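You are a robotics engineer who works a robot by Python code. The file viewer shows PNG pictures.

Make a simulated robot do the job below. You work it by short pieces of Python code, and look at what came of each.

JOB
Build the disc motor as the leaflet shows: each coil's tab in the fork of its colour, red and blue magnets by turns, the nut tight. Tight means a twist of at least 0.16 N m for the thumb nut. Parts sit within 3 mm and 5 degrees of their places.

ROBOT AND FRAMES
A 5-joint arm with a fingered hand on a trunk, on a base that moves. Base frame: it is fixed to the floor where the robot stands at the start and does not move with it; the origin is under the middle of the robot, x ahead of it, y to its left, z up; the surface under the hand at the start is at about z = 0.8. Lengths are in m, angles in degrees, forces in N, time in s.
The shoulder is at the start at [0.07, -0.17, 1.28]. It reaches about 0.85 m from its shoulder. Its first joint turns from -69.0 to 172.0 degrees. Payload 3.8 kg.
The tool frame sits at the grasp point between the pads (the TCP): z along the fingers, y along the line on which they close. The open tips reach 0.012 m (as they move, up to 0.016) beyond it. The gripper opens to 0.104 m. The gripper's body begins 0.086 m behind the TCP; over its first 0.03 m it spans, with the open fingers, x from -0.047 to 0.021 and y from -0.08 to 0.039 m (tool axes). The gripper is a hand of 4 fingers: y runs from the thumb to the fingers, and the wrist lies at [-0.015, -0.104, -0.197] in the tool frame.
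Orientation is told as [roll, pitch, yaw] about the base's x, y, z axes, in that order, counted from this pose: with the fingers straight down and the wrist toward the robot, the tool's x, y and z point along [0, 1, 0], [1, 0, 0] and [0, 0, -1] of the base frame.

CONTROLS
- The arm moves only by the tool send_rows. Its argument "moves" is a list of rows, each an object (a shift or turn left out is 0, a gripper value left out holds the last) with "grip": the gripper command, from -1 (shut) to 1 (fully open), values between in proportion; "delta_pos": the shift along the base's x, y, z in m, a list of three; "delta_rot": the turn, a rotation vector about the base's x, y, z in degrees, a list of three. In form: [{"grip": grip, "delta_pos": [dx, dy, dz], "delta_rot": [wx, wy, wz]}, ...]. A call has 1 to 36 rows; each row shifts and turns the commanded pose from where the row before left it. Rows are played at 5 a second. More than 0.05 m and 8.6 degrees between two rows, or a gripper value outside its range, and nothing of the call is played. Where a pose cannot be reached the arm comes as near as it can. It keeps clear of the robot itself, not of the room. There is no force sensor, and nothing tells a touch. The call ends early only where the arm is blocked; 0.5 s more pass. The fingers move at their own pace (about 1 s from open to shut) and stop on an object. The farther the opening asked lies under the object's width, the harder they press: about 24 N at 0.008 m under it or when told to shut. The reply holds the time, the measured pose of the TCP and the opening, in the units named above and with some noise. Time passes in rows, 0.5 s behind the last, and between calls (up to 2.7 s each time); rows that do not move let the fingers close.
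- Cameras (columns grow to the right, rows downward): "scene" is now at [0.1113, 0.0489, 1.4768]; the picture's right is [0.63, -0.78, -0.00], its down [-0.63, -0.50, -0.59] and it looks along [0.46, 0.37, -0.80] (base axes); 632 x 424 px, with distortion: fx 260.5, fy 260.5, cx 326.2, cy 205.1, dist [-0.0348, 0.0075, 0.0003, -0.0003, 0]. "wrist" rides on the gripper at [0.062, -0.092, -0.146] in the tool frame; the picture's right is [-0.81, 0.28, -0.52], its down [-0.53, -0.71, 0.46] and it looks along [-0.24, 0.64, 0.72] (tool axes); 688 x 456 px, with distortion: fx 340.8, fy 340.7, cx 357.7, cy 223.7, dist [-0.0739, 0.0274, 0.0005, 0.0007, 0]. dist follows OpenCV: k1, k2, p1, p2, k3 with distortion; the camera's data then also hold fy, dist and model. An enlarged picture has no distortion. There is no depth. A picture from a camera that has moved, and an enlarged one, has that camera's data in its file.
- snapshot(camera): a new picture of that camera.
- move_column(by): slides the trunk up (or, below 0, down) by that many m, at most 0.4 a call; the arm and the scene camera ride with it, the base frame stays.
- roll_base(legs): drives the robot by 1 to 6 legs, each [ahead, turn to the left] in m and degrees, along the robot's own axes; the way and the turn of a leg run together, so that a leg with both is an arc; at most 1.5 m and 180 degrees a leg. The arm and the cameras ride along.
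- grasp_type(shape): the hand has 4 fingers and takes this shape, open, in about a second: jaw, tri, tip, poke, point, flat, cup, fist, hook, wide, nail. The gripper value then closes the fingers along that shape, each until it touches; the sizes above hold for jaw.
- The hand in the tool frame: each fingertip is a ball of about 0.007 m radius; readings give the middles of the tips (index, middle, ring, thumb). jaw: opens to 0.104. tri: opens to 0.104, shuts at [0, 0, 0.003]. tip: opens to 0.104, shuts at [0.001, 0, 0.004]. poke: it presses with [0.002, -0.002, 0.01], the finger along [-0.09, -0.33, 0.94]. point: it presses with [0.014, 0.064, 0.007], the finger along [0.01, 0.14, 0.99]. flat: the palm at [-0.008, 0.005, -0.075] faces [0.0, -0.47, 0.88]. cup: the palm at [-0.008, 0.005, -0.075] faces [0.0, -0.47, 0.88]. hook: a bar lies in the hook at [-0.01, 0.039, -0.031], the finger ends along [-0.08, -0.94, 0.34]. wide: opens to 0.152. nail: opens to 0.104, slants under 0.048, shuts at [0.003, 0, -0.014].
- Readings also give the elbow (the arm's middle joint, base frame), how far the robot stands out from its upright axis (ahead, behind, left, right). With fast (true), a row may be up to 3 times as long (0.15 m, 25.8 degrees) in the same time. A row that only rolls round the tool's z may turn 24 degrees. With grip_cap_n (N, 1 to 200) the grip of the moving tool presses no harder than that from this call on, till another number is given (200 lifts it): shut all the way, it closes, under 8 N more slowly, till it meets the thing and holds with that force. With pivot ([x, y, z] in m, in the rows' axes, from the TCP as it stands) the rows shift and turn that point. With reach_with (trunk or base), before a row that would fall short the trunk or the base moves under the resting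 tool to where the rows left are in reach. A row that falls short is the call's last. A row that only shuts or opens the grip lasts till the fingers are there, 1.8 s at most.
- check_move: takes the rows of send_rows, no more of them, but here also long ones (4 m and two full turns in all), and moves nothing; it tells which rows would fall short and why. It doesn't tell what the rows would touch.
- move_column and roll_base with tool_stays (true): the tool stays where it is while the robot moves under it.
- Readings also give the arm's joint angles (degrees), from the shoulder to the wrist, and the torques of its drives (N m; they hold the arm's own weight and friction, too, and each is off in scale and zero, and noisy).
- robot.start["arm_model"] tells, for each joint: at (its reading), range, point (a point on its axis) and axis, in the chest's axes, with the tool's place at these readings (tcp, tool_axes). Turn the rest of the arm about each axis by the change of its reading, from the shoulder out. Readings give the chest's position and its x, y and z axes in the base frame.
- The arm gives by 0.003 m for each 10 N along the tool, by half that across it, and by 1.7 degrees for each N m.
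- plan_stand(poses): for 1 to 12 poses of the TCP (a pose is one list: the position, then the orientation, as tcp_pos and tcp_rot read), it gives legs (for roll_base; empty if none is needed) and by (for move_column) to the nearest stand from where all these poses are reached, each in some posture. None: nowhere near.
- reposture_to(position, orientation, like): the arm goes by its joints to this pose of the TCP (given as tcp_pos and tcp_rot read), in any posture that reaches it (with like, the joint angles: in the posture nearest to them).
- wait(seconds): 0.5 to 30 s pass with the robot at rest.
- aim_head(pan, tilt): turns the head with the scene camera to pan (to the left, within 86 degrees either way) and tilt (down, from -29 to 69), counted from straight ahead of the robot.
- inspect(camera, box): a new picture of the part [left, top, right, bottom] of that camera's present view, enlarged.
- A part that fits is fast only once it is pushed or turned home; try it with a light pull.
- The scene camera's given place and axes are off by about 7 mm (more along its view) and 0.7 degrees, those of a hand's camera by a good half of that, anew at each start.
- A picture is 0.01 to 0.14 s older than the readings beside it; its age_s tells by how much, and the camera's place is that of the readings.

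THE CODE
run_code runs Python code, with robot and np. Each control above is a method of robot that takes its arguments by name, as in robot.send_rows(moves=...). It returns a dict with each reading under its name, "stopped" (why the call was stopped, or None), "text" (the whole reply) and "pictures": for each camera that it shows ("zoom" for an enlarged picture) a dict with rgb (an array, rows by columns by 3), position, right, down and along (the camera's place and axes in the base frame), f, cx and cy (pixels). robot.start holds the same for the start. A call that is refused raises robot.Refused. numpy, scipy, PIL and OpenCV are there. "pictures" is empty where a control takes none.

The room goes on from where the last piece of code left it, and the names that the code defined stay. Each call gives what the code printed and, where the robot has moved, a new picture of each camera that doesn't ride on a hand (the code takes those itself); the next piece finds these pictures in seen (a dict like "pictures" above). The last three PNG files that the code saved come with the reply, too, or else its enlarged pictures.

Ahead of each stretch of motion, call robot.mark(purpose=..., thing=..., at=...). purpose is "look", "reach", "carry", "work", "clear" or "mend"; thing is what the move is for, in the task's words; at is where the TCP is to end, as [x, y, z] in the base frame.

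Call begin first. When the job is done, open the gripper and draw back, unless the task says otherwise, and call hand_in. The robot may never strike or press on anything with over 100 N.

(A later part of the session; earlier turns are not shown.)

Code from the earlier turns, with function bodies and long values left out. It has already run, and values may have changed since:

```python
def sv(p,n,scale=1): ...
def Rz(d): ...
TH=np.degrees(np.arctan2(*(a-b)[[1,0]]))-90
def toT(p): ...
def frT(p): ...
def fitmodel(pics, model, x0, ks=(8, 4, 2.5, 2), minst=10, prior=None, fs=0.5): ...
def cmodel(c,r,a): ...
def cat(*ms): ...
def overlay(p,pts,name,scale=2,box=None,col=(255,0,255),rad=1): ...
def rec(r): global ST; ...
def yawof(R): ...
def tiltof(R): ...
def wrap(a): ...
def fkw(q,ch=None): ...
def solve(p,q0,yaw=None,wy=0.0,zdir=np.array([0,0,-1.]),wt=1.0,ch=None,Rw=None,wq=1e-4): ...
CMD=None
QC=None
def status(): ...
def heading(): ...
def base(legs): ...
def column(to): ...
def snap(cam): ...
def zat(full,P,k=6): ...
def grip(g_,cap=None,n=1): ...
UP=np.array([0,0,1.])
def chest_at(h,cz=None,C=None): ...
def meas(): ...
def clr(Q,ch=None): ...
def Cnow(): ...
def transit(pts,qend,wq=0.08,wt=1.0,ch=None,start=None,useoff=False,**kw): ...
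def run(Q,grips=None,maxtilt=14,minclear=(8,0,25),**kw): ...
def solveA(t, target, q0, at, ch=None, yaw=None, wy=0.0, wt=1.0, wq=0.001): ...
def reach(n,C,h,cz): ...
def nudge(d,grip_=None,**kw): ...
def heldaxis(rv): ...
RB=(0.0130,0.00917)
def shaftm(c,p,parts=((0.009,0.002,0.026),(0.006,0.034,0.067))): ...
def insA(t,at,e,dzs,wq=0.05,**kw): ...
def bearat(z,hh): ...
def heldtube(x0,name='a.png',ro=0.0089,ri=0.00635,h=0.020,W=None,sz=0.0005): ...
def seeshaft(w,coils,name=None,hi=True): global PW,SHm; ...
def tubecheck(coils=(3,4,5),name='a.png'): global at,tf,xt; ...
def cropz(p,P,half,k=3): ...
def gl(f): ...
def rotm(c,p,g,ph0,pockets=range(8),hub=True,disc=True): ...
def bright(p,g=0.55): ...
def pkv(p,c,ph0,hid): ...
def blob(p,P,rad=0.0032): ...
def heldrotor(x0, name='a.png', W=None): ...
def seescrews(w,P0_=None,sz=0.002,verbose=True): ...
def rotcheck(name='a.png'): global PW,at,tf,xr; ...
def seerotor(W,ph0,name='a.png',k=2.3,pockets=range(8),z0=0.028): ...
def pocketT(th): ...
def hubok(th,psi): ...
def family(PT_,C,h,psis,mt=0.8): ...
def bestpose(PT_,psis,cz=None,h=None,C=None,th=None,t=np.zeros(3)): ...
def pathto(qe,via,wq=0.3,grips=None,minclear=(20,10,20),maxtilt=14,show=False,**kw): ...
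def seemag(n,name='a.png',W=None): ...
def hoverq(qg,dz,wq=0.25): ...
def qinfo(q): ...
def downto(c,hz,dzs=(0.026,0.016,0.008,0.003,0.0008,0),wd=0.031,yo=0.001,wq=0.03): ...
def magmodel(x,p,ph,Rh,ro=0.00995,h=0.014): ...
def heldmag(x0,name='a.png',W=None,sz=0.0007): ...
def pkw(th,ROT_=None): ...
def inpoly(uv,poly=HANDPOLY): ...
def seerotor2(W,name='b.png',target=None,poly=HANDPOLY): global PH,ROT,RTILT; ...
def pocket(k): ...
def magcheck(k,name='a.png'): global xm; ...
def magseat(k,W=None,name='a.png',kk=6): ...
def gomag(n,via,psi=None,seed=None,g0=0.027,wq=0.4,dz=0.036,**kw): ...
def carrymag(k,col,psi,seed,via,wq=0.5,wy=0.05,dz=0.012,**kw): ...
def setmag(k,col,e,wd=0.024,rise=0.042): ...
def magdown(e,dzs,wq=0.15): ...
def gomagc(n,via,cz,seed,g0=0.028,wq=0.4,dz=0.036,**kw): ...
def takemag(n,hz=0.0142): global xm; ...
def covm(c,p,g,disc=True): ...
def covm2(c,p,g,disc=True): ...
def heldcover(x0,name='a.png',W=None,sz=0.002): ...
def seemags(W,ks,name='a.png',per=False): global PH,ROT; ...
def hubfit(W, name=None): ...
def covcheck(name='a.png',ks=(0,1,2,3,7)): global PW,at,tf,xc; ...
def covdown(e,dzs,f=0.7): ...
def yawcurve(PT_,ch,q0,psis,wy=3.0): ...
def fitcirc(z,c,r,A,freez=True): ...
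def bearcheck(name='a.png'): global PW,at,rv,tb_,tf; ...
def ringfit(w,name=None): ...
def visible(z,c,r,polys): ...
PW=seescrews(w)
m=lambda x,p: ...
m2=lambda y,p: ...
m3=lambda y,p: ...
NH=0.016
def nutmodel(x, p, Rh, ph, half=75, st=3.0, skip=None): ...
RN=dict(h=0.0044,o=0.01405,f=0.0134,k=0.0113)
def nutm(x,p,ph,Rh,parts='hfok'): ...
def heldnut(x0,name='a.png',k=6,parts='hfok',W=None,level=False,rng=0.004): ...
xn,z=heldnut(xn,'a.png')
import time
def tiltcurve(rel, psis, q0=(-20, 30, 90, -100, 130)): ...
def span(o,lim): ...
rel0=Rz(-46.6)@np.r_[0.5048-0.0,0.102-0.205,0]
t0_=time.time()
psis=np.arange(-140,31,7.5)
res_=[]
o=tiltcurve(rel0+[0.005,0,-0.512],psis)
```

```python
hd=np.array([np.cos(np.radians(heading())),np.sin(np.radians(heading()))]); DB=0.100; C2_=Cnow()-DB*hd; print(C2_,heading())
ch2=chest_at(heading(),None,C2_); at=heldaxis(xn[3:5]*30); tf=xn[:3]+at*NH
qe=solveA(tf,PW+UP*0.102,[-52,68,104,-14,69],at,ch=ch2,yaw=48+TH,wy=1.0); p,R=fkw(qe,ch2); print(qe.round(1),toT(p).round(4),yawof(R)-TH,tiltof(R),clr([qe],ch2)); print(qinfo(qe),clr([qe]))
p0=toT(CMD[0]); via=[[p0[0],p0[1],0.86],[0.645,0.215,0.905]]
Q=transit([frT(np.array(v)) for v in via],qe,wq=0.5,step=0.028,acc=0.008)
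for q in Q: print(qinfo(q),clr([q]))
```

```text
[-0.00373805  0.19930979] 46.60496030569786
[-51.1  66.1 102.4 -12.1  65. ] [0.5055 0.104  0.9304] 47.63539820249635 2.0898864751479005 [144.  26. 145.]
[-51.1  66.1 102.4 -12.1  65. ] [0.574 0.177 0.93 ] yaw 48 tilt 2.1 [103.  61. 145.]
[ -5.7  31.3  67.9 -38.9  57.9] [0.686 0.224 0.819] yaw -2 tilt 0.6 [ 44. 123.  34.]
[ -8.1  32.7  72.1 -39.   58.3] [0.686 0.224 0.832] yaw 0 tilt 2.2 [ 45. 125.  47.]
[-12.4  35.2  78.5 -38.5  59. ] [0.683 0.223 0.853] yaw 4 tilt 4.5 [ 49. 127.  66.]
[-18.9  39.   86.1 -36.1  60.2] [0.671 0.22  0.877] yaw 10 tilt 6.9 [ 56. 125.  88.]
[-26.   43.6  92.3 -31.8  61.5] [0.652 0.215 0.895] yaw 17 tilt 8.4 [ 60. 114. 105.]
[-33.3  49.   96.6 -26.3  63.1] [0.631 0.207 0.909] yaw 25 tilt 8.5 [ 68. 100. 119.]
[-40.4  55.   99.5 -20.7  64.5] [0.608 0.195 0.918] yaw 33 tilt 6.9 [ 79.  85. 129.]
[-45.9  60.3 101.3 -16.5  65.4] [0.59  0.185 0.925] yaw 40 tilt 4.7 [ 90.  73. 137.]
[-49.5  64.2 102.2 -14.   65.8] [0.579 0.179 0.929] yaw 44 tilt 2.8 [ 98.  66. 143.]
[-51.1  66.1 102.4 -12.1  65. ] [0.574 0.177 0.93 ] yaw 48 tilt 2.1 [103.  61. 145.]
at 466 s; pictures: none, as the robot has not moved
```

```python
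for yw in (30,35,40,45):
    qe=solveA(tf,PW+UP*0.101,[-52,68,104,-14,69],at,ch=ch2,yaw=yw+TH,wy=1.0); p,R=fkw(qe,ch2); print(yw,qe.round(1),toT(p).round(4),round(yawof(R)-TH,1),round(tiltof(R),2))
qe=solveA(tf,PW+UP*0.101,[-52,68,104,-14,69],at,ch=ch2,yaw=38+TH,wy=1.0)
for wq in (0.2,0.3):
    Q=transit([frT(np.array(v)) for v in via],qe,wq=wq,step=0.024,acc=0.007)
    for q in Q: print(qinfo(q),clr([q]))
    print()
```

```text
30 [-48.4  61.9 107.3 -28.7  74.7] [0.506  0.1042 0.9294] 30.0 0.41
35 [-49.3  63.3 106.  -24.   72.3] [0.5059 0.1042 0.9294] 35.0 0.68
40 [-50.   64.4 104.6 -19.3  69.6] [0.5058 0.1041 0.9294] 39.9 1.13
45 [-50.6  65.3 103.1 -14.7  66.5] [0.5056 0.1041 0.9294] 44.7 1.79
[ -5.4  31.2  67.8 -39.9  58.4] [0.686 0.224 0.819] yaw -3 tilt 0.2 [ 44. 126.  35.]
[ -6.8  32.2  71.5 -42.4  59.9] [0.686 0.224 0.831] yaw -3 tilt 0.7 [ 45. 131.  47.]
[ -9.3  33.9  77.3 -45.8  62.1] [0.684 0.223 0.85 ] yaw -3 tilt 1.5 [ 49. 138.  65.]
[-13.3  36.1  84.5 -48.8  64.5] [0.675 0.221 0.87 ] yaw -2 tilt 2.4 [ 49. 141.  85.]
[-18.2  38.7  91.3 -49.8  66.5] [0.661 0.218 0.888] yaw 0 tilt 3.3 [ 48. 132. 101.]
[-24.1  42.1  97.  -48.   68.3] [0.643 0.212 0.901] yaw 5 tilt 4.2 [ 52. 120. 114.]
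[-30.9  46.6 101.2 -42.8  69.7] [0.625 0.204 0.911] yaw 11 tilt 4.7 [ 61. 105. 124.]
[-38.2  52.3 103.6 -34.9  70.6] [0.606 0.194 0.919] yaw 20 tilt 4.3 [ 72.  88. 132.]
[-44.1  57.8 104.7 -28.1  71.2] [0.59  0.185 0.924] yaw 29 tilt 3.0 [ 83.  75. 138.]
[-47.9  61.8 105.3 -24.1  71.5] [0.579 0.18  0.928] yaw 34 tilt 1.6 [ 91.  66. 143.]
[-49.8  64.  105.1 -21.2  70.7] [0.574 0.177 0.929] yaw 38 tilt 0.9 [ 96.  62. 145.]

[ -5.5  31.2  67.8 -39.5  58.2] [0.686 0.224 0.819] yaw -2 tilt 0.4 [ 44. 125.  34.]
[ -7.2  32.3  71.6 -41.2  59.2] [0.686 0.224 0.831] yaw -2 tilt 1.1 [ 45. 129.  46.]
[-10.2  34.2  77.5 -43.3  60.8] [0.684 0.223 0.85 ] yaw -1 tilt 2.4 [ 49. 134.  64.]
[-14.7  36.8  84.6 -44.6  62.6] [0.675 0.221 0.87 ] yaw 2 tilt 3.8 [ 52. 136.  84.]
[-20.2  39.8  91.  -43.8  64.2] [0.661 0.218 0.888] yaw 6 tilt 5.0 [ 52. 127. 100.]
[-26.3  43.6  96.3 -40.8  65.8] [0.643 0.212 0.901] yaw 11 tilt 5.9 [ 56. 115. 113.]
[-32.8  48.3 100.  -35.9  67.5] [0.625 0.204 0.911] yaw 18 tilt 6.0 [ 64. 101. 123.]
[-39.3  53.5 102.4 -30.1  68.9] [0.606 0.194 0.919] yaw 25 tilt 5.0 [ 74.  86. 131.]
[-44.6  58.5 104.  -25.5  70.1] [0.59  0.185 0.924] yaw 31 tilt 3.3 [ 84.  74. 138.]
[-48.1  62.1 104.9 -22.8  70.8] [0.579 0.18  0.928] yaw 35 tilt 1.7 [ 92.  66. 143.]
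[-49.8  64.  105.1 -21.2  70.7] [0.574 0.177 0.929] yaw 38 tilt 0.9 [ 96.  62. 145.]
at 466 s; pictures: none, as the robot has not moved
```

```python
robot.mark(purpose='carry',thing='thumb nut',at=(PW+UP*0.098).tolist())
Q=pathto(qe,via,wq=0.2,minclear=(20,10,15),step=0.024,acc=0.007)
xn,z=heldnut(xn,'a.png'); print(ST['fingertips'])
```

```text
rows 11 clear [44. 62. 35.] max tilt 4.7
t=468.8 T [0.5741 0.1768 0.9303] yaw 38.1 tilt 0.63 err mm [-0.53 -0.86  4.49] deg [-0.12  0.26  0.13] w 0.0183 q [-50.3  65.2 105.7 -21.4  71.8] cz 1.4421 tq [-0.13  9.53  2.46  0.36  0.09] stopped None
nut top in tool [-0.39 -0.26 -2.09] tilt [0.2 0.1] {'med': 0.17, 'n': 224, 'inl': 0.88}
[[0.0087, 0.0159, 0.0041], [-0.0091, 0.0165, 0.0039], [-0.0247, -0.0053, -0.0642], [0.0006, -0.0198, 0.0025]]
at 469 s; pictures: scene, a.png
```

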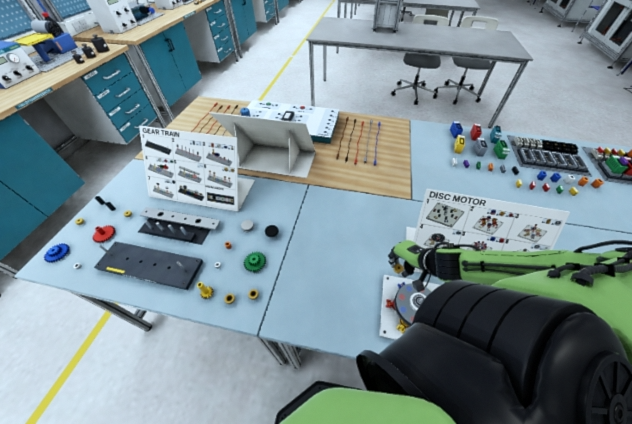

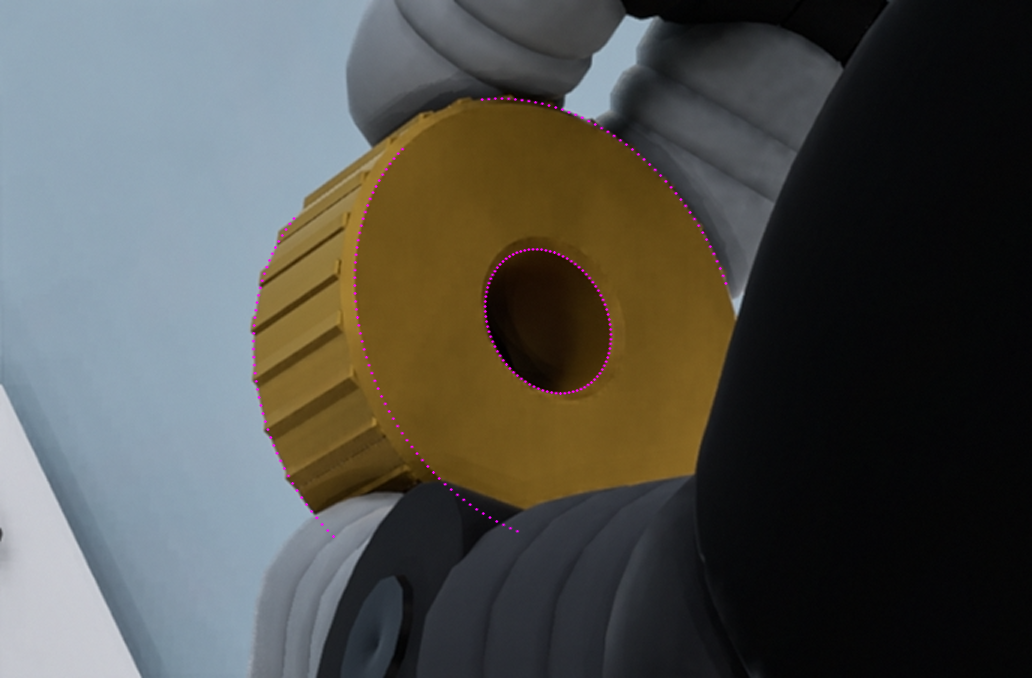

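```python
base([[-0.100,0]]); status()
def nutcheck(name='a.png',wname='w.png',k=6):
    global xn,at,tf,PW,wN
    wN=w=snap('wrist'); xn,z=heldnut(xn,name,W=w,k=k); PW=seescrews(w); ph,Rh=meas(); at=heldaxis(xn[3:5]*30); tf=xn[:3]+at*NH; e=ph+Rh@tf-PW
    print('foot - plate',(toT(e)*1e3).round(2))
    if wname: sv(w,wname,1.5)
    return e
e=nutcheck(); ringfit(wN,'b.png')
```

```text
base [-0.0061  0.1976  1.4427] h 46.45 [-0.0838, 0.179, 71.0] None t 470.3
t=470.3 T [0.5042 0.1022 0.929 ] yaw 37.8 tilt 0.64 err mm [-0.03  0.32 -0.64] deg [ 0.1   0.07 -0.07] w 0.0196 q [-50.3  65.2 105.6 -21.5  71.8] cz 1.4427 tq [0.86 8.88 2.63 0.4  0.  ] stopped None
nut top in tool [-0.47 -0.2  -2.52] tilt [-1.1 -0.2] {'med': 0.17, 'n': 232, 'inl': 0.85}
screws [(np.int64(1), np.int64(1)), (np.int64(1), np.int64(-1)), (np.int64(-1), np.int64(1))] [0.5036 0.1021 0.8137] [-0.04  0.15  0.1  -0.14 -0.05  0.01]
foot - plate [  0.81  -0.78 101.81]
ring - plate [ 0.19 -0.15  0.  ] {'med': 0.31, 'n': 79, 'inl': 0.96}
at 470 s; pictures: scene, a.png, w.png, b.png
```

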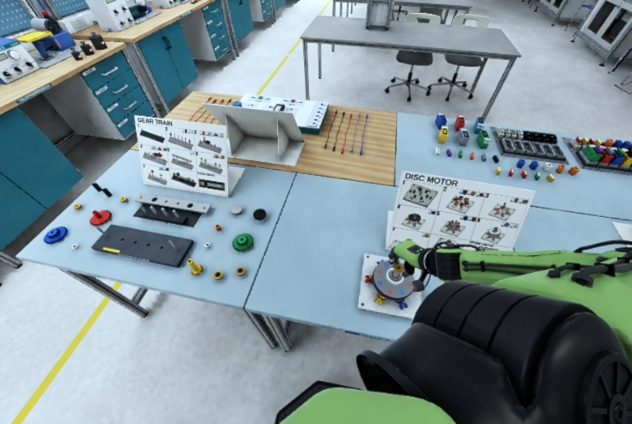

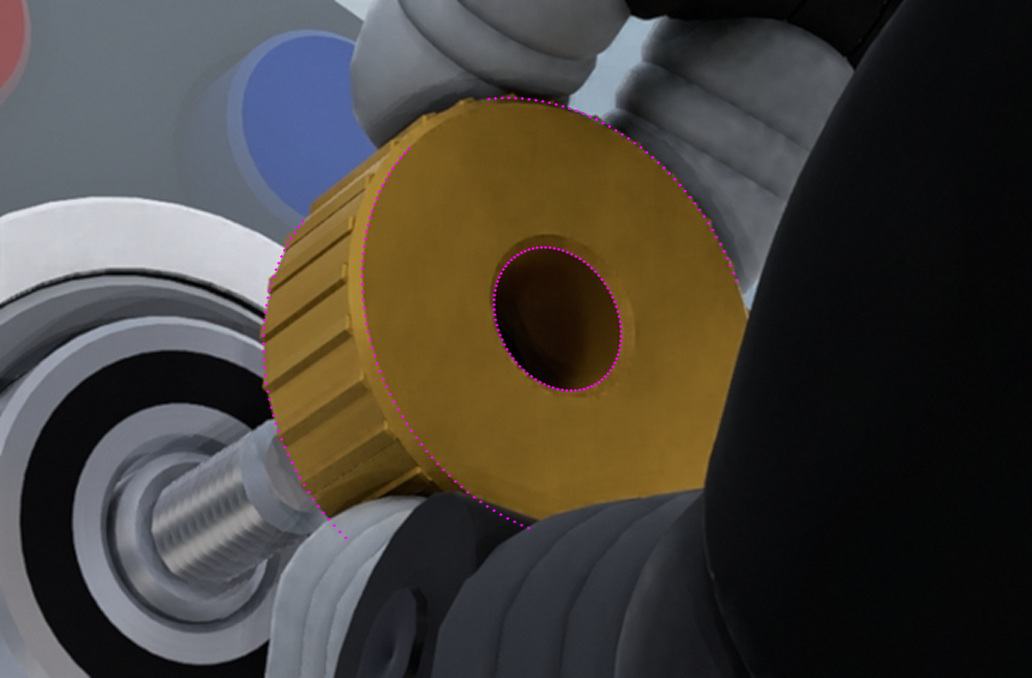

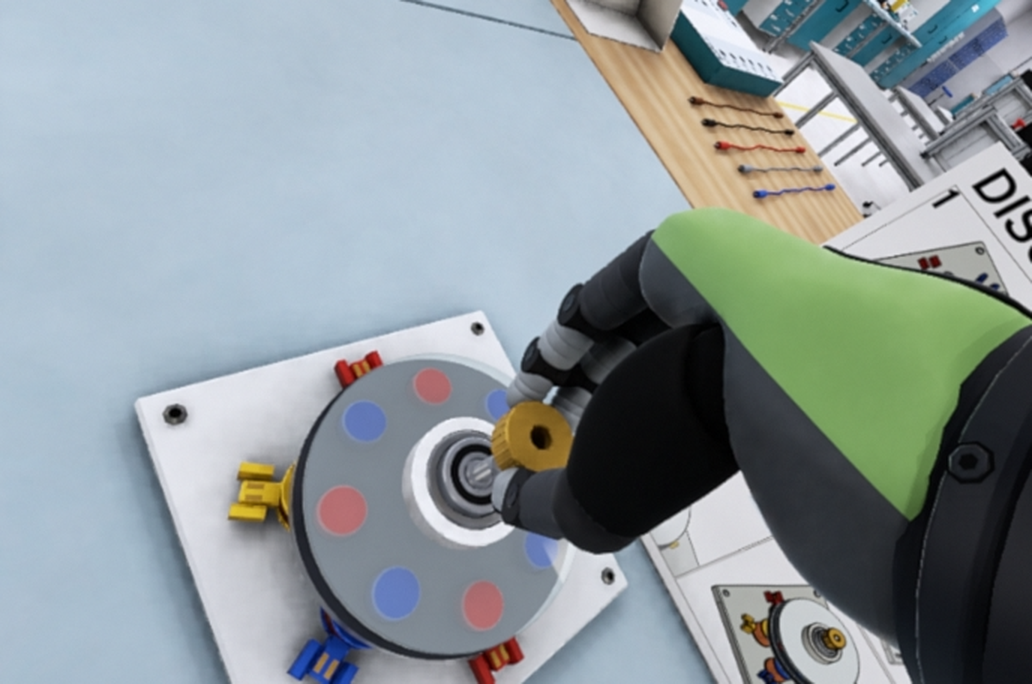

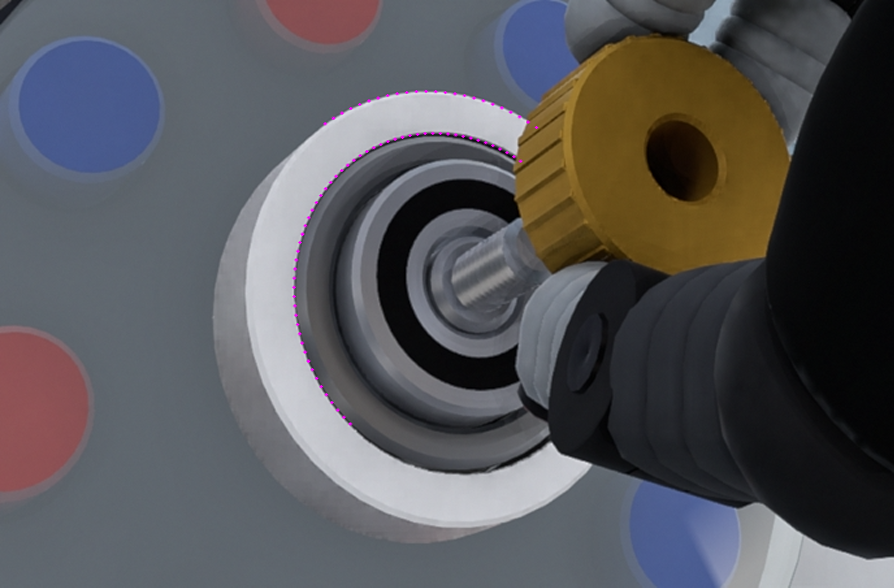

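```python
def axisfit(w,name=None,arc=(-110,60)):
    z=zat(w,PW+UP*0.074,6); d=w['position']-PW; a0=np.degrees(np.arctan2(d[1],d[0])); A=a0+np.arange(arc[0],arc[1],2.)
    m=lambda x,p: cat(cmodel([x[0],x[1],PW[2]+0.0696],RB[0],A),cmodel([x[0],x[1],PW[2]+0.0696],RB[1],A))
    x,info=fitmodel(z,m,PW[:2],ks=(8,4,2)); print('bearing - plate',(toT(np.r_[x-PW[:2],0])*1e3).round(2),info)
    if name: overlay(z,m(x,z)[0],name,1.3)
    return np.r_[x,PW[2]]
ax=axisfit(wN,'b.png',arc=(-140,100)); ph,Rh=meas()
XS=[]
for i in range(4):
    x_,_=heldnut(xn,None); XS.append(np.r_[x_[:3],heldaxis(x_[3:5]*30)])
XS=np.array(XS); m_=XS.mean(0); at=m_[3:]/np.linalg.norm(m_[3:]); tf=m_[:3]+at*NH; print(at,tf*1e3)
print((toT(ph+Rh@tf-PW)*1e3).round(2),(toT(ph+Rh@tf-ax)*1e3).round(2))
print(robot.check_move(moves=[{'delta_rot':[0,0,-18]}]*6)['text'][:900])
```

```text
bearing - plate [ 0.17 -0.12  0.  ] {'med': 0.37, 'n': 236, 'inl': 0.93}
nut top in tool [-0.46 -0.17 -2.52] tilt [-1.1 -0.2] {'med': 0.17, 'n': 233, 'inl': 0.84}
nut top in tool [-0.46 -0.17 -2.52] tilt [-1.1 -0.2] {'med': 0.16, 'n': 232, 'inl': 0.84}
nut top in tool [-0.46 -0.17 -2.52] tilt [-1.1 -0.2] {'med': 0.17, 'n': 232, 'inl': 0.84}
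nut top in tool [-0.46 -0.17 -2.51] tilt [-1.1 -0.2] {'med': 0.17, 'n': 232, 'inl': 0.84}
[-0.01657182 -0.02004749  0.99966168] [-0.72785722 -0.49166871 13.47596882]
[  0.83  -0.77 101.81] [  0.65  -0.65 101.81]
would fall short: row 4, 5 (row 4: the arm can't take that pose from this posture; short by 0.002 m and 18.0 degrees; another posture of the arm reaches the last pose; with reach_with the robot looks for a place from which the rows are in reach)
fingertips at the last pose, as now bent (base frame): [[0.435, 0.299, 0.926], [0.422, 0.286, 0.926], [0.397, 0.29, 0.995], [0.404, 0.319, 0.926]]
at 470 s; pictures: scene, b.png
```

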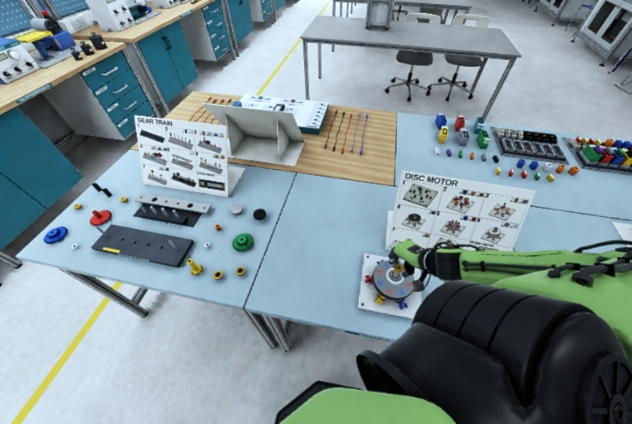

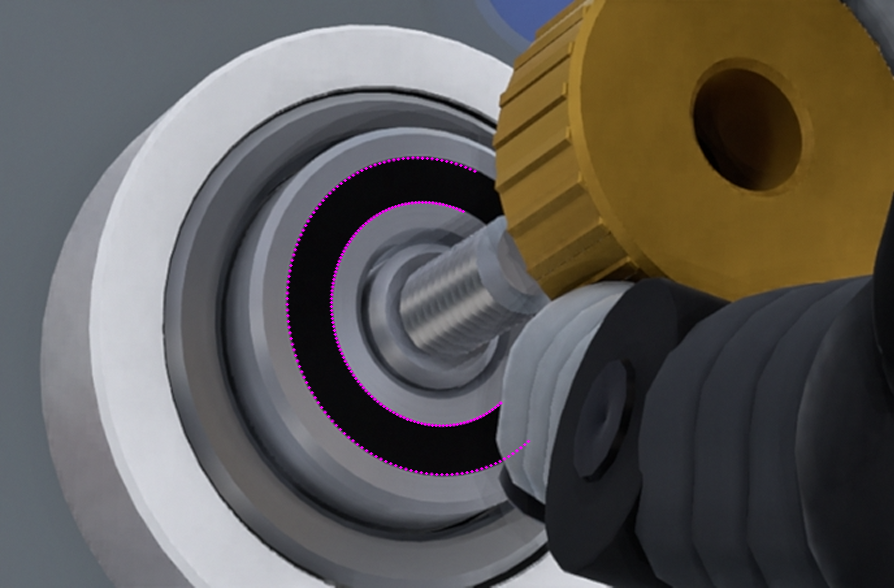

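```python
column(ST['chest position'][2]-0.0135); status(); e=nutcheck(); ax=axisfit(wN,None,arc=(-110,60)); ph,Rh=meas(); print((toT(ph+Rh@tf-ax)*1e3).round(2))
s=snap('scene'); sv(zat(s,PW+UP*0.085,6),'b.png',1.5)
```

```text
cz [-0.0858, 0.1813, 1.4296] None t 471.2
t=471.2 T [0.507  0.1026 0.9163] yaw 37.9 tilt 0.53 err mm [-0.36 -2.22  0.32] deg [-0.08  0.11 -0.09] w 0.0201 q [-50.2  65.1 105.5 -21.3  71.7] cz 1.4296 tq [0.14 8.73 2.56 0.38 0.08] stopped None
nut top in tool [-0.57 -0.49 -2.61] tilt [-0.3 -0.2] {'med': 0.19, 'n': 231, 'inl': 0.87}
screws [(np.int64(1), np.int64(1)), (np.int64(1), np.int64(-1)), (np.int64(-1), np.int64(1))] [0.5044 0.1011 0.8144] [ 0.2   0.05 -0.13  0.02 -0.04 -0.05]
foot - plate [ 2.56  0.68 88.55]
bearing - plate [0.32 0.18 0.  ] {'med': 0.35, 'n': 169, 'inl': 0.99}
[ 2.24  0.5  88.55]
at 471 s; pictures: scene, a.png, w.png, b.png
```

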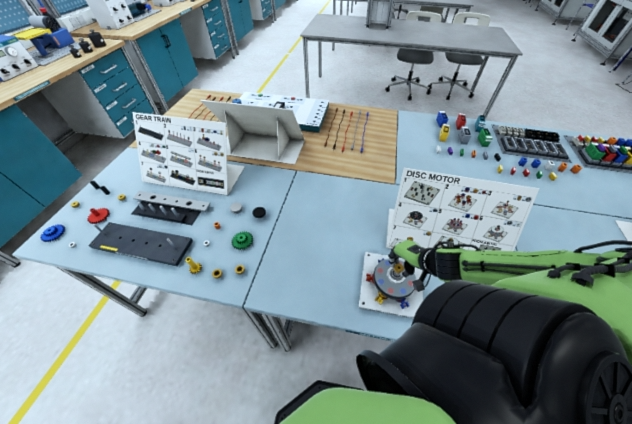

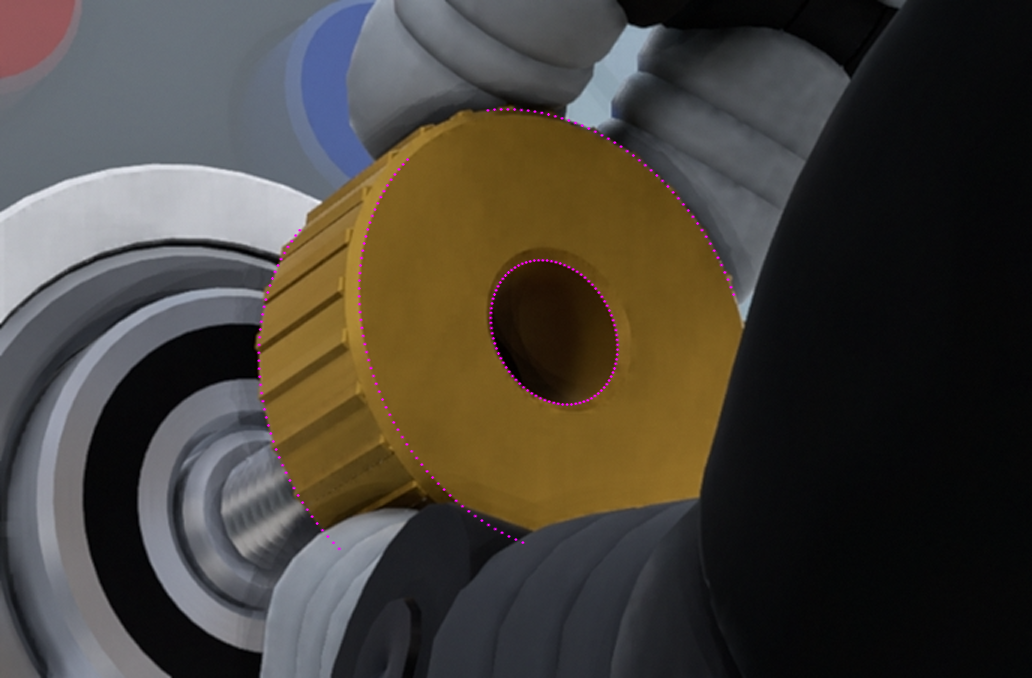

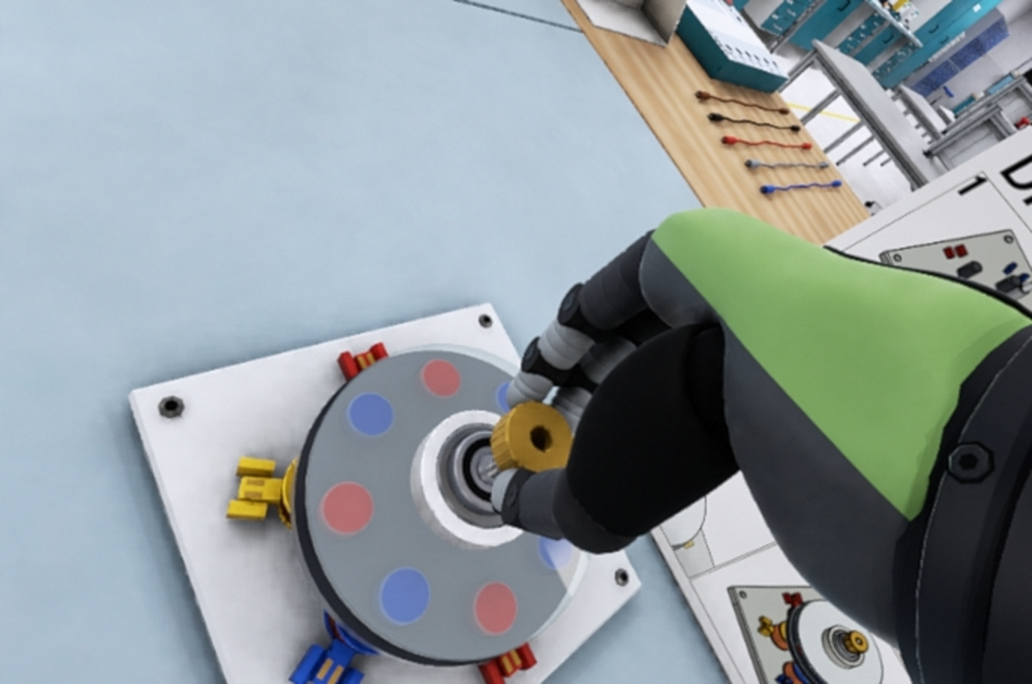

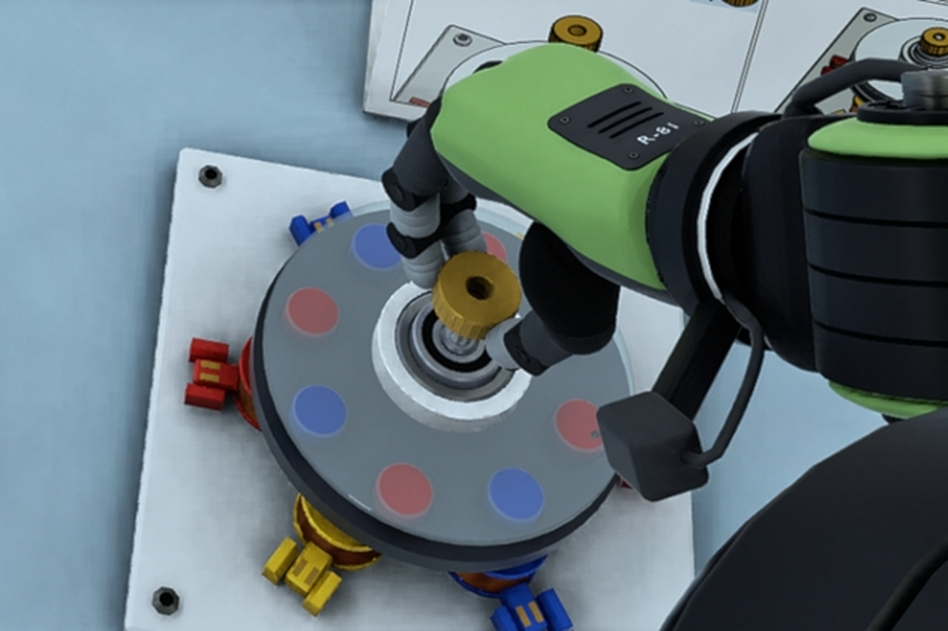

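```python
e2=ph+Rh@tf-(ax+PW)/2
Q=insA(tf,at,e2,(0.0885,0.0878,0.0865,0.085,0.0835),wq=0.05,yaw=38+TH,wy=0.3); run(Q,minclear=(20,-30,20)); e=nutcheck(); print(ST['fingertips'])
s=snap('scene'); sv(zat(s,PW+UP*0.085,6),'b.png',1.5)
```

```text
0.0885 [-50.7  65.5 105.6 -20.8  72.2] yaw 38.2 axis 0.20
   0.0878 [-50.5  65.2 105.4 -20.8  71.9] yaw 38.1 axis 0.09
   0.0865 [-50.2  64.5 105.2 -20.8  71.4] yaw 37.9 axis 0.10
   0.085 [-49.9  63.8 105.  -20.8  70.9] yaw 37.6 axis 0.31
   0.0835 [-49.5  63.1 104.8 -20.9  70.4] yaw 37.4 axis 0.51
t=472.9 T [0.5046 0.1029 0.9115] yaw 37.3 tilt 0.91 err mm [ 1.2  -0.73  1.58] deg [-0.04  0.3  -0.06] w 0.0203 q [-49.8  63.6 104.8 -20.7  70.9] cz 1.4288 tq [-0.75  8.36  2.44  0.43  0.03] stopped None
nut top in tool [-0.1  -0.46 -2.66] tilt [-0.5 -2.2] {'med': 0.17, 'n': 227, 'inl': 0.85}
screws [(np.int64(1), np.int64(1)), (np.int64(1), np.int64(-1)), (np.int64(-1), np.int64(1))] [0.5045 0.1025 0.8152] [ 0.22  0.17 -0.14  0.07 -0.04 -0.16]
foot - plate [ 0.41 -0.23 83.02]
[[0.0087, 0.0159, 0.0041], [-0.0091, 0.0154, 0.0029], [-0.0253, -0.0042, -0.0666], [0.0006, -0.0193, 0.0028]]
at 473 s; pictures: scene, a.png, w.png, b.png
```

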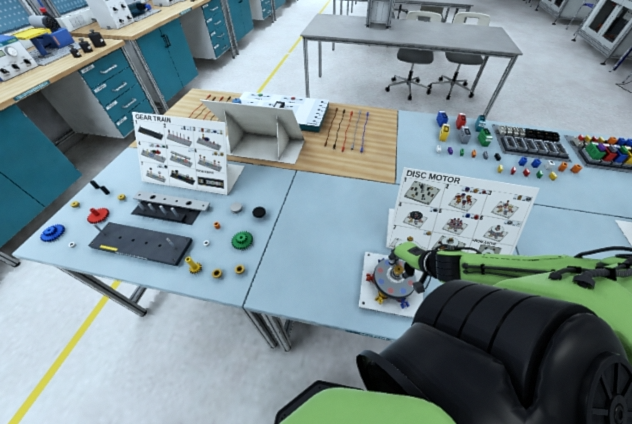

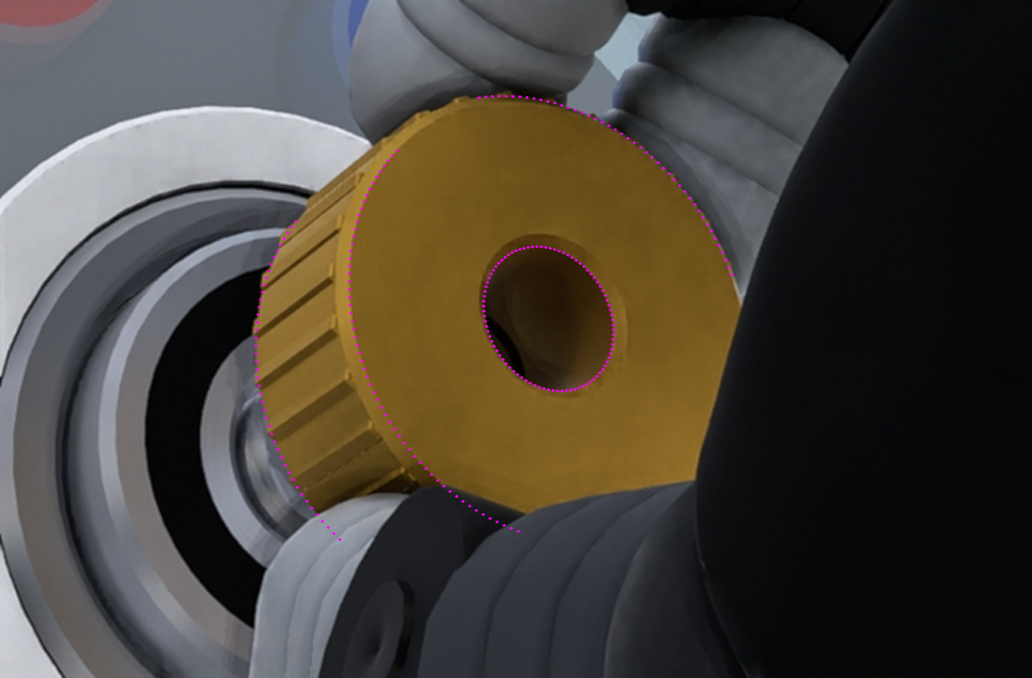

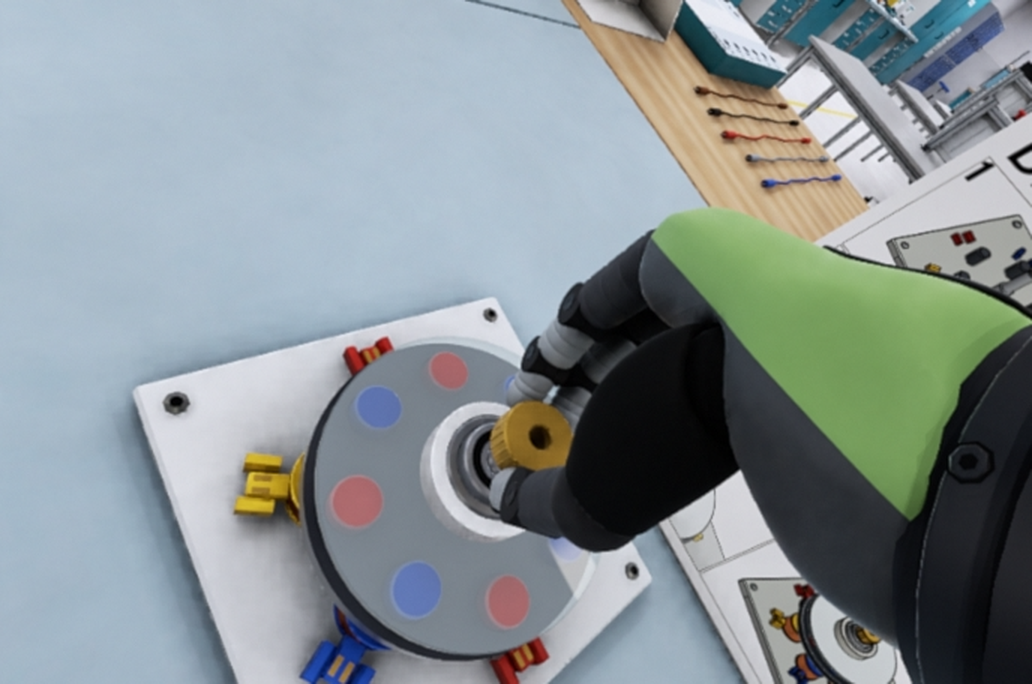

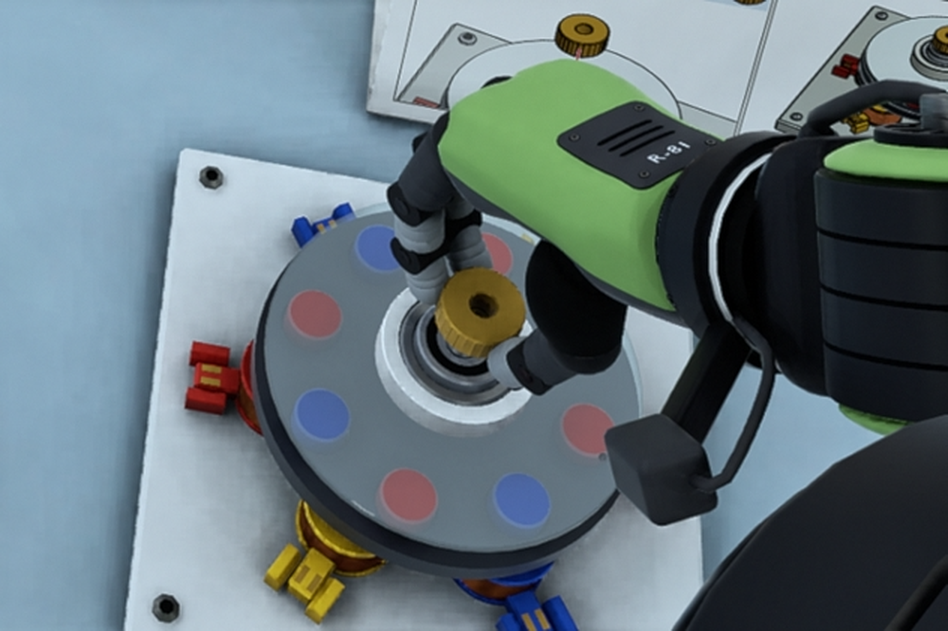

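```python
column(ST['chest position'][2]-0.004); status(); e=nutcheck(); print(ST['fingertips'])
```

```text
cz [-0.0862, 0.1798, 1.4257] None t 473.4
t=473.4 T [0.5055 0.1028 0.9077] yaw 37.3 tilt 1.03 err mm [2.11 0.25 0.43] deg [ 0.01 -0.04  0.05] w 0.0203 q [-49.7  63.4 104.9 -20.9  70.8] cz 1.4257 tq [-0.73  8.85  3.32  0.48  0.15] stopped None
nut top in tool [-0.09 -0.01 -2.82] tilt [-2.1 -3.4] {'med': 0.16, 'n': 229, 'inl': 0.84}
screws [(np.int64(1), np.int64(1)), (np.int64(1), np.int64(-1)), (np.int64(-1), np.int64(1))] [0.506  0.1024 0.8148] [ 0.12  0.13 -0.09  0.08 -0.02 -0.14]
foot - plate [ 0.54 -0.32 79.68]
[[0.0087, 0.0159, 0.0041], [-0.0091, 0.0154, 0.0029], [-0.0253, -0.0042, -0.0666], [0.0006, -0.0193, 0.0028]]
at 473 s; pictures: scene, a.png, w.png
```

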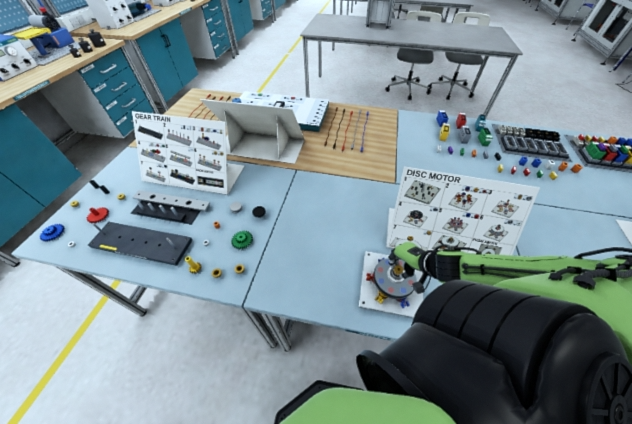

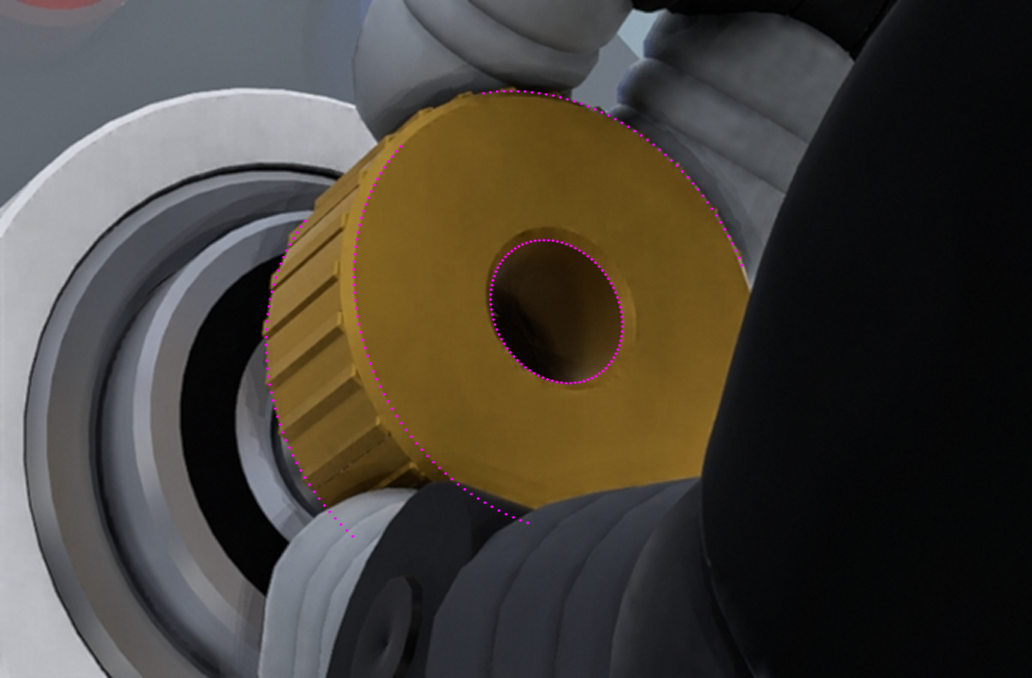

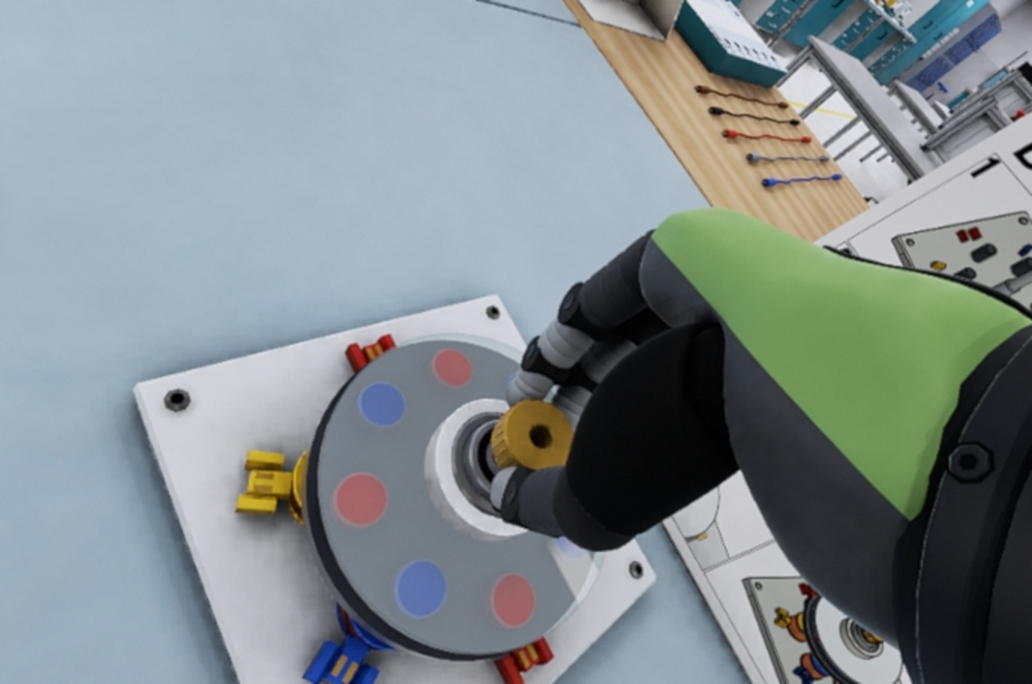

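```python
RN={k:v*0.993 for k,v in RN.items()}
tN=np.array([-0.0002,-0.0006,-0.0035])   # nut top in the free grip
X=CMD[0]+CMD[1]@(tN+[0,0,0.008])+frT(np.array([0.0008,-0.0002,0])); Q=[];q=QC
for dz,yw in ((-0.001,36),(-0.0025,34),(-0.004,32)):
    q=solveA(tN+[0,0,0.008],X+UP*dz,q,[0,0,1],yaw=yw+TH,wy=0.5,wq=0.02); Q.append(q); print(qinfo(q))
run(Q,minclear=(20,-30,20)); e=nutcheck(); print(ST['fingertips'])
```

```text
[-49.1  62.5 105.3 -22.8  70.8] [0.504 0.102 0.906] yaw 36 tilt 0.9
[-48.4  61.4 105.5 -24.5  71.2] [0.504 0.102 0.905] yaw 34 tilt 0.9
[-47.8  60.3 105.8 -26.2  71.6] [0.504 0.102 0.903] yaw 32 tilt 0.9
t=474.3 T [0.5052 0.1005 0.9018] yaw 31.8 tilt 0.73 err mm [-0.53 -2.31 -0.64] deg [-0.01  0.17  0.09] w 0.0201 q [-47.9  60.3 105.7 -26.   71.6] cz 1.4252 tq [-1.06  8.    3.46  0.38  0.13] stopped None
nut top in tool [ 0.06 -0.02 -3.53] tilt [-0.   0.2] {'med': 0.21, 'n': 230, 'inl': 0.87}
screws [(np.int64(1), np.int64(1)), (np.int64(-1), np.int64(1))] [0.5052 0.1009 0.813 ] [-0.02 -0.08  0.02  0.05]
foot - plate [-0.07 -0.38 76.37]
[[0.0081, 0.0176, 0.0036], [-0.0095, 0.0173, 0.0033], [-0.0253, -0.0042, -0.0666], [0.0006, -0.0193, 0.0028]]
at 474 s; pictures: scene, a.png, w.png
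```

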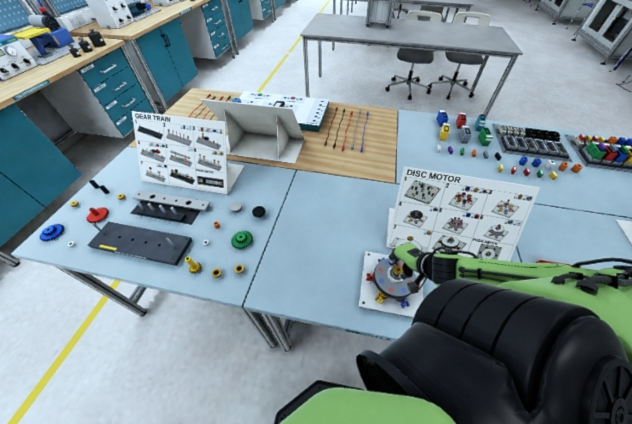

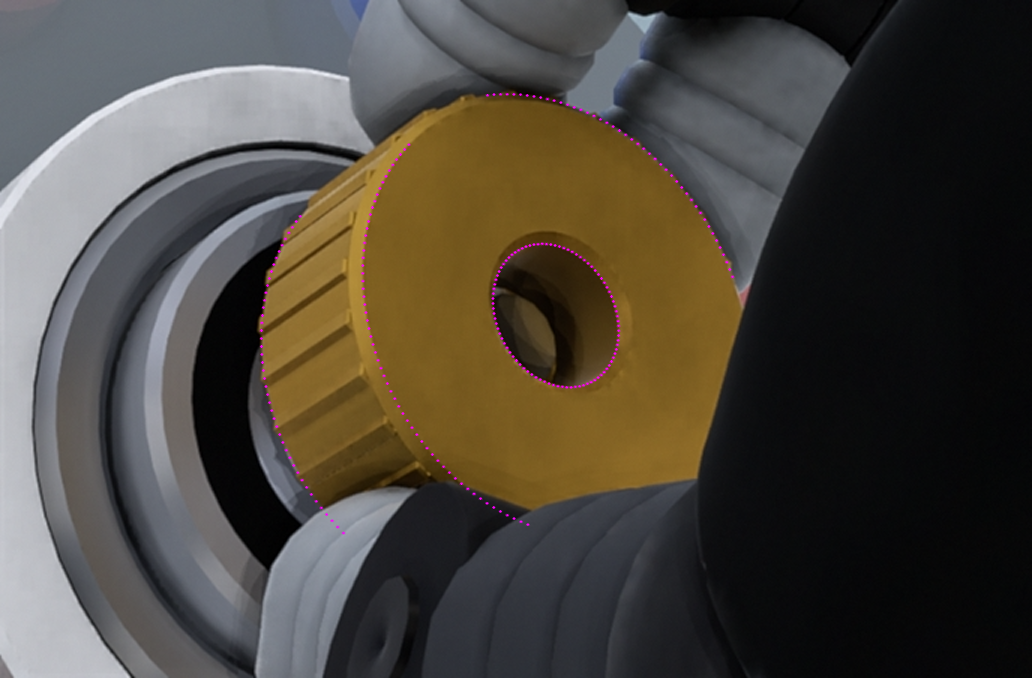

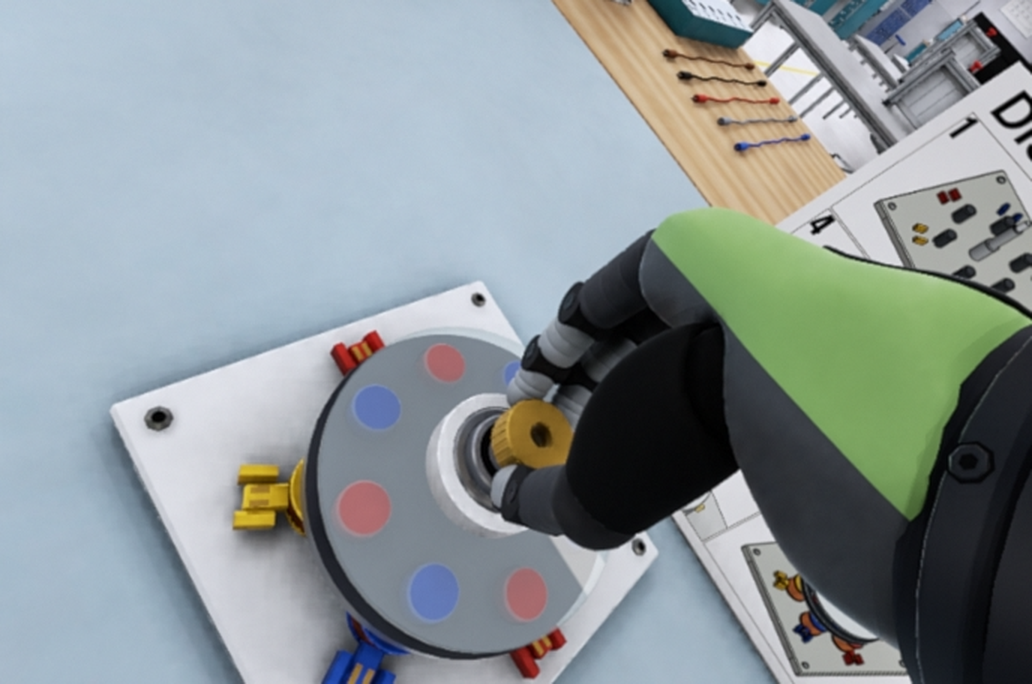

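```python
column(ST['chest position'][2]-0.0045); status(); e=nutcheck(); print(ST['fingertips'])
```

```text
cz [-0.0868, 0.1783, 1.4212] None t 475.1
t=475.1 T [0.5041 0.103  0.8991] yaw 31.8 tilt 1.03 err mm [ 0.07  1.25 -0.67] deg [ 0.09  0.05 -0.  ] w 0.0206 q [-47.8  60.5 105.8 -26.1  71.7] cz 1.4212 tq [-2.43  7.28  2.52  0.46  0.07] stopped None
nut top in tool [-0.63 -0.11 -5.79] tilt [0.2 0.1] {'med': 0.2, 'n': 227, 'inl': 0.9}
screws [(np.int64(1), np.int64(1)), (np.int64(1), np.int64(-1)), (np.int64(-1), np.int64(1))] [0.5039 0.1028 0.8129] [ 0.05  0.25 -0.05  0.33  0.01 -0.38]
foot - plate [ 0.27 -0.33 75.97]
[[0.0092, 0.0156, 0.0043], [-0.0084, 0.0174, 0.0035], [-0.0253, -0.0042, -0.0666], [0.0005, -0.0183, 0.0029]]
at 475 s; pictures: scene, a.png, w.png
```

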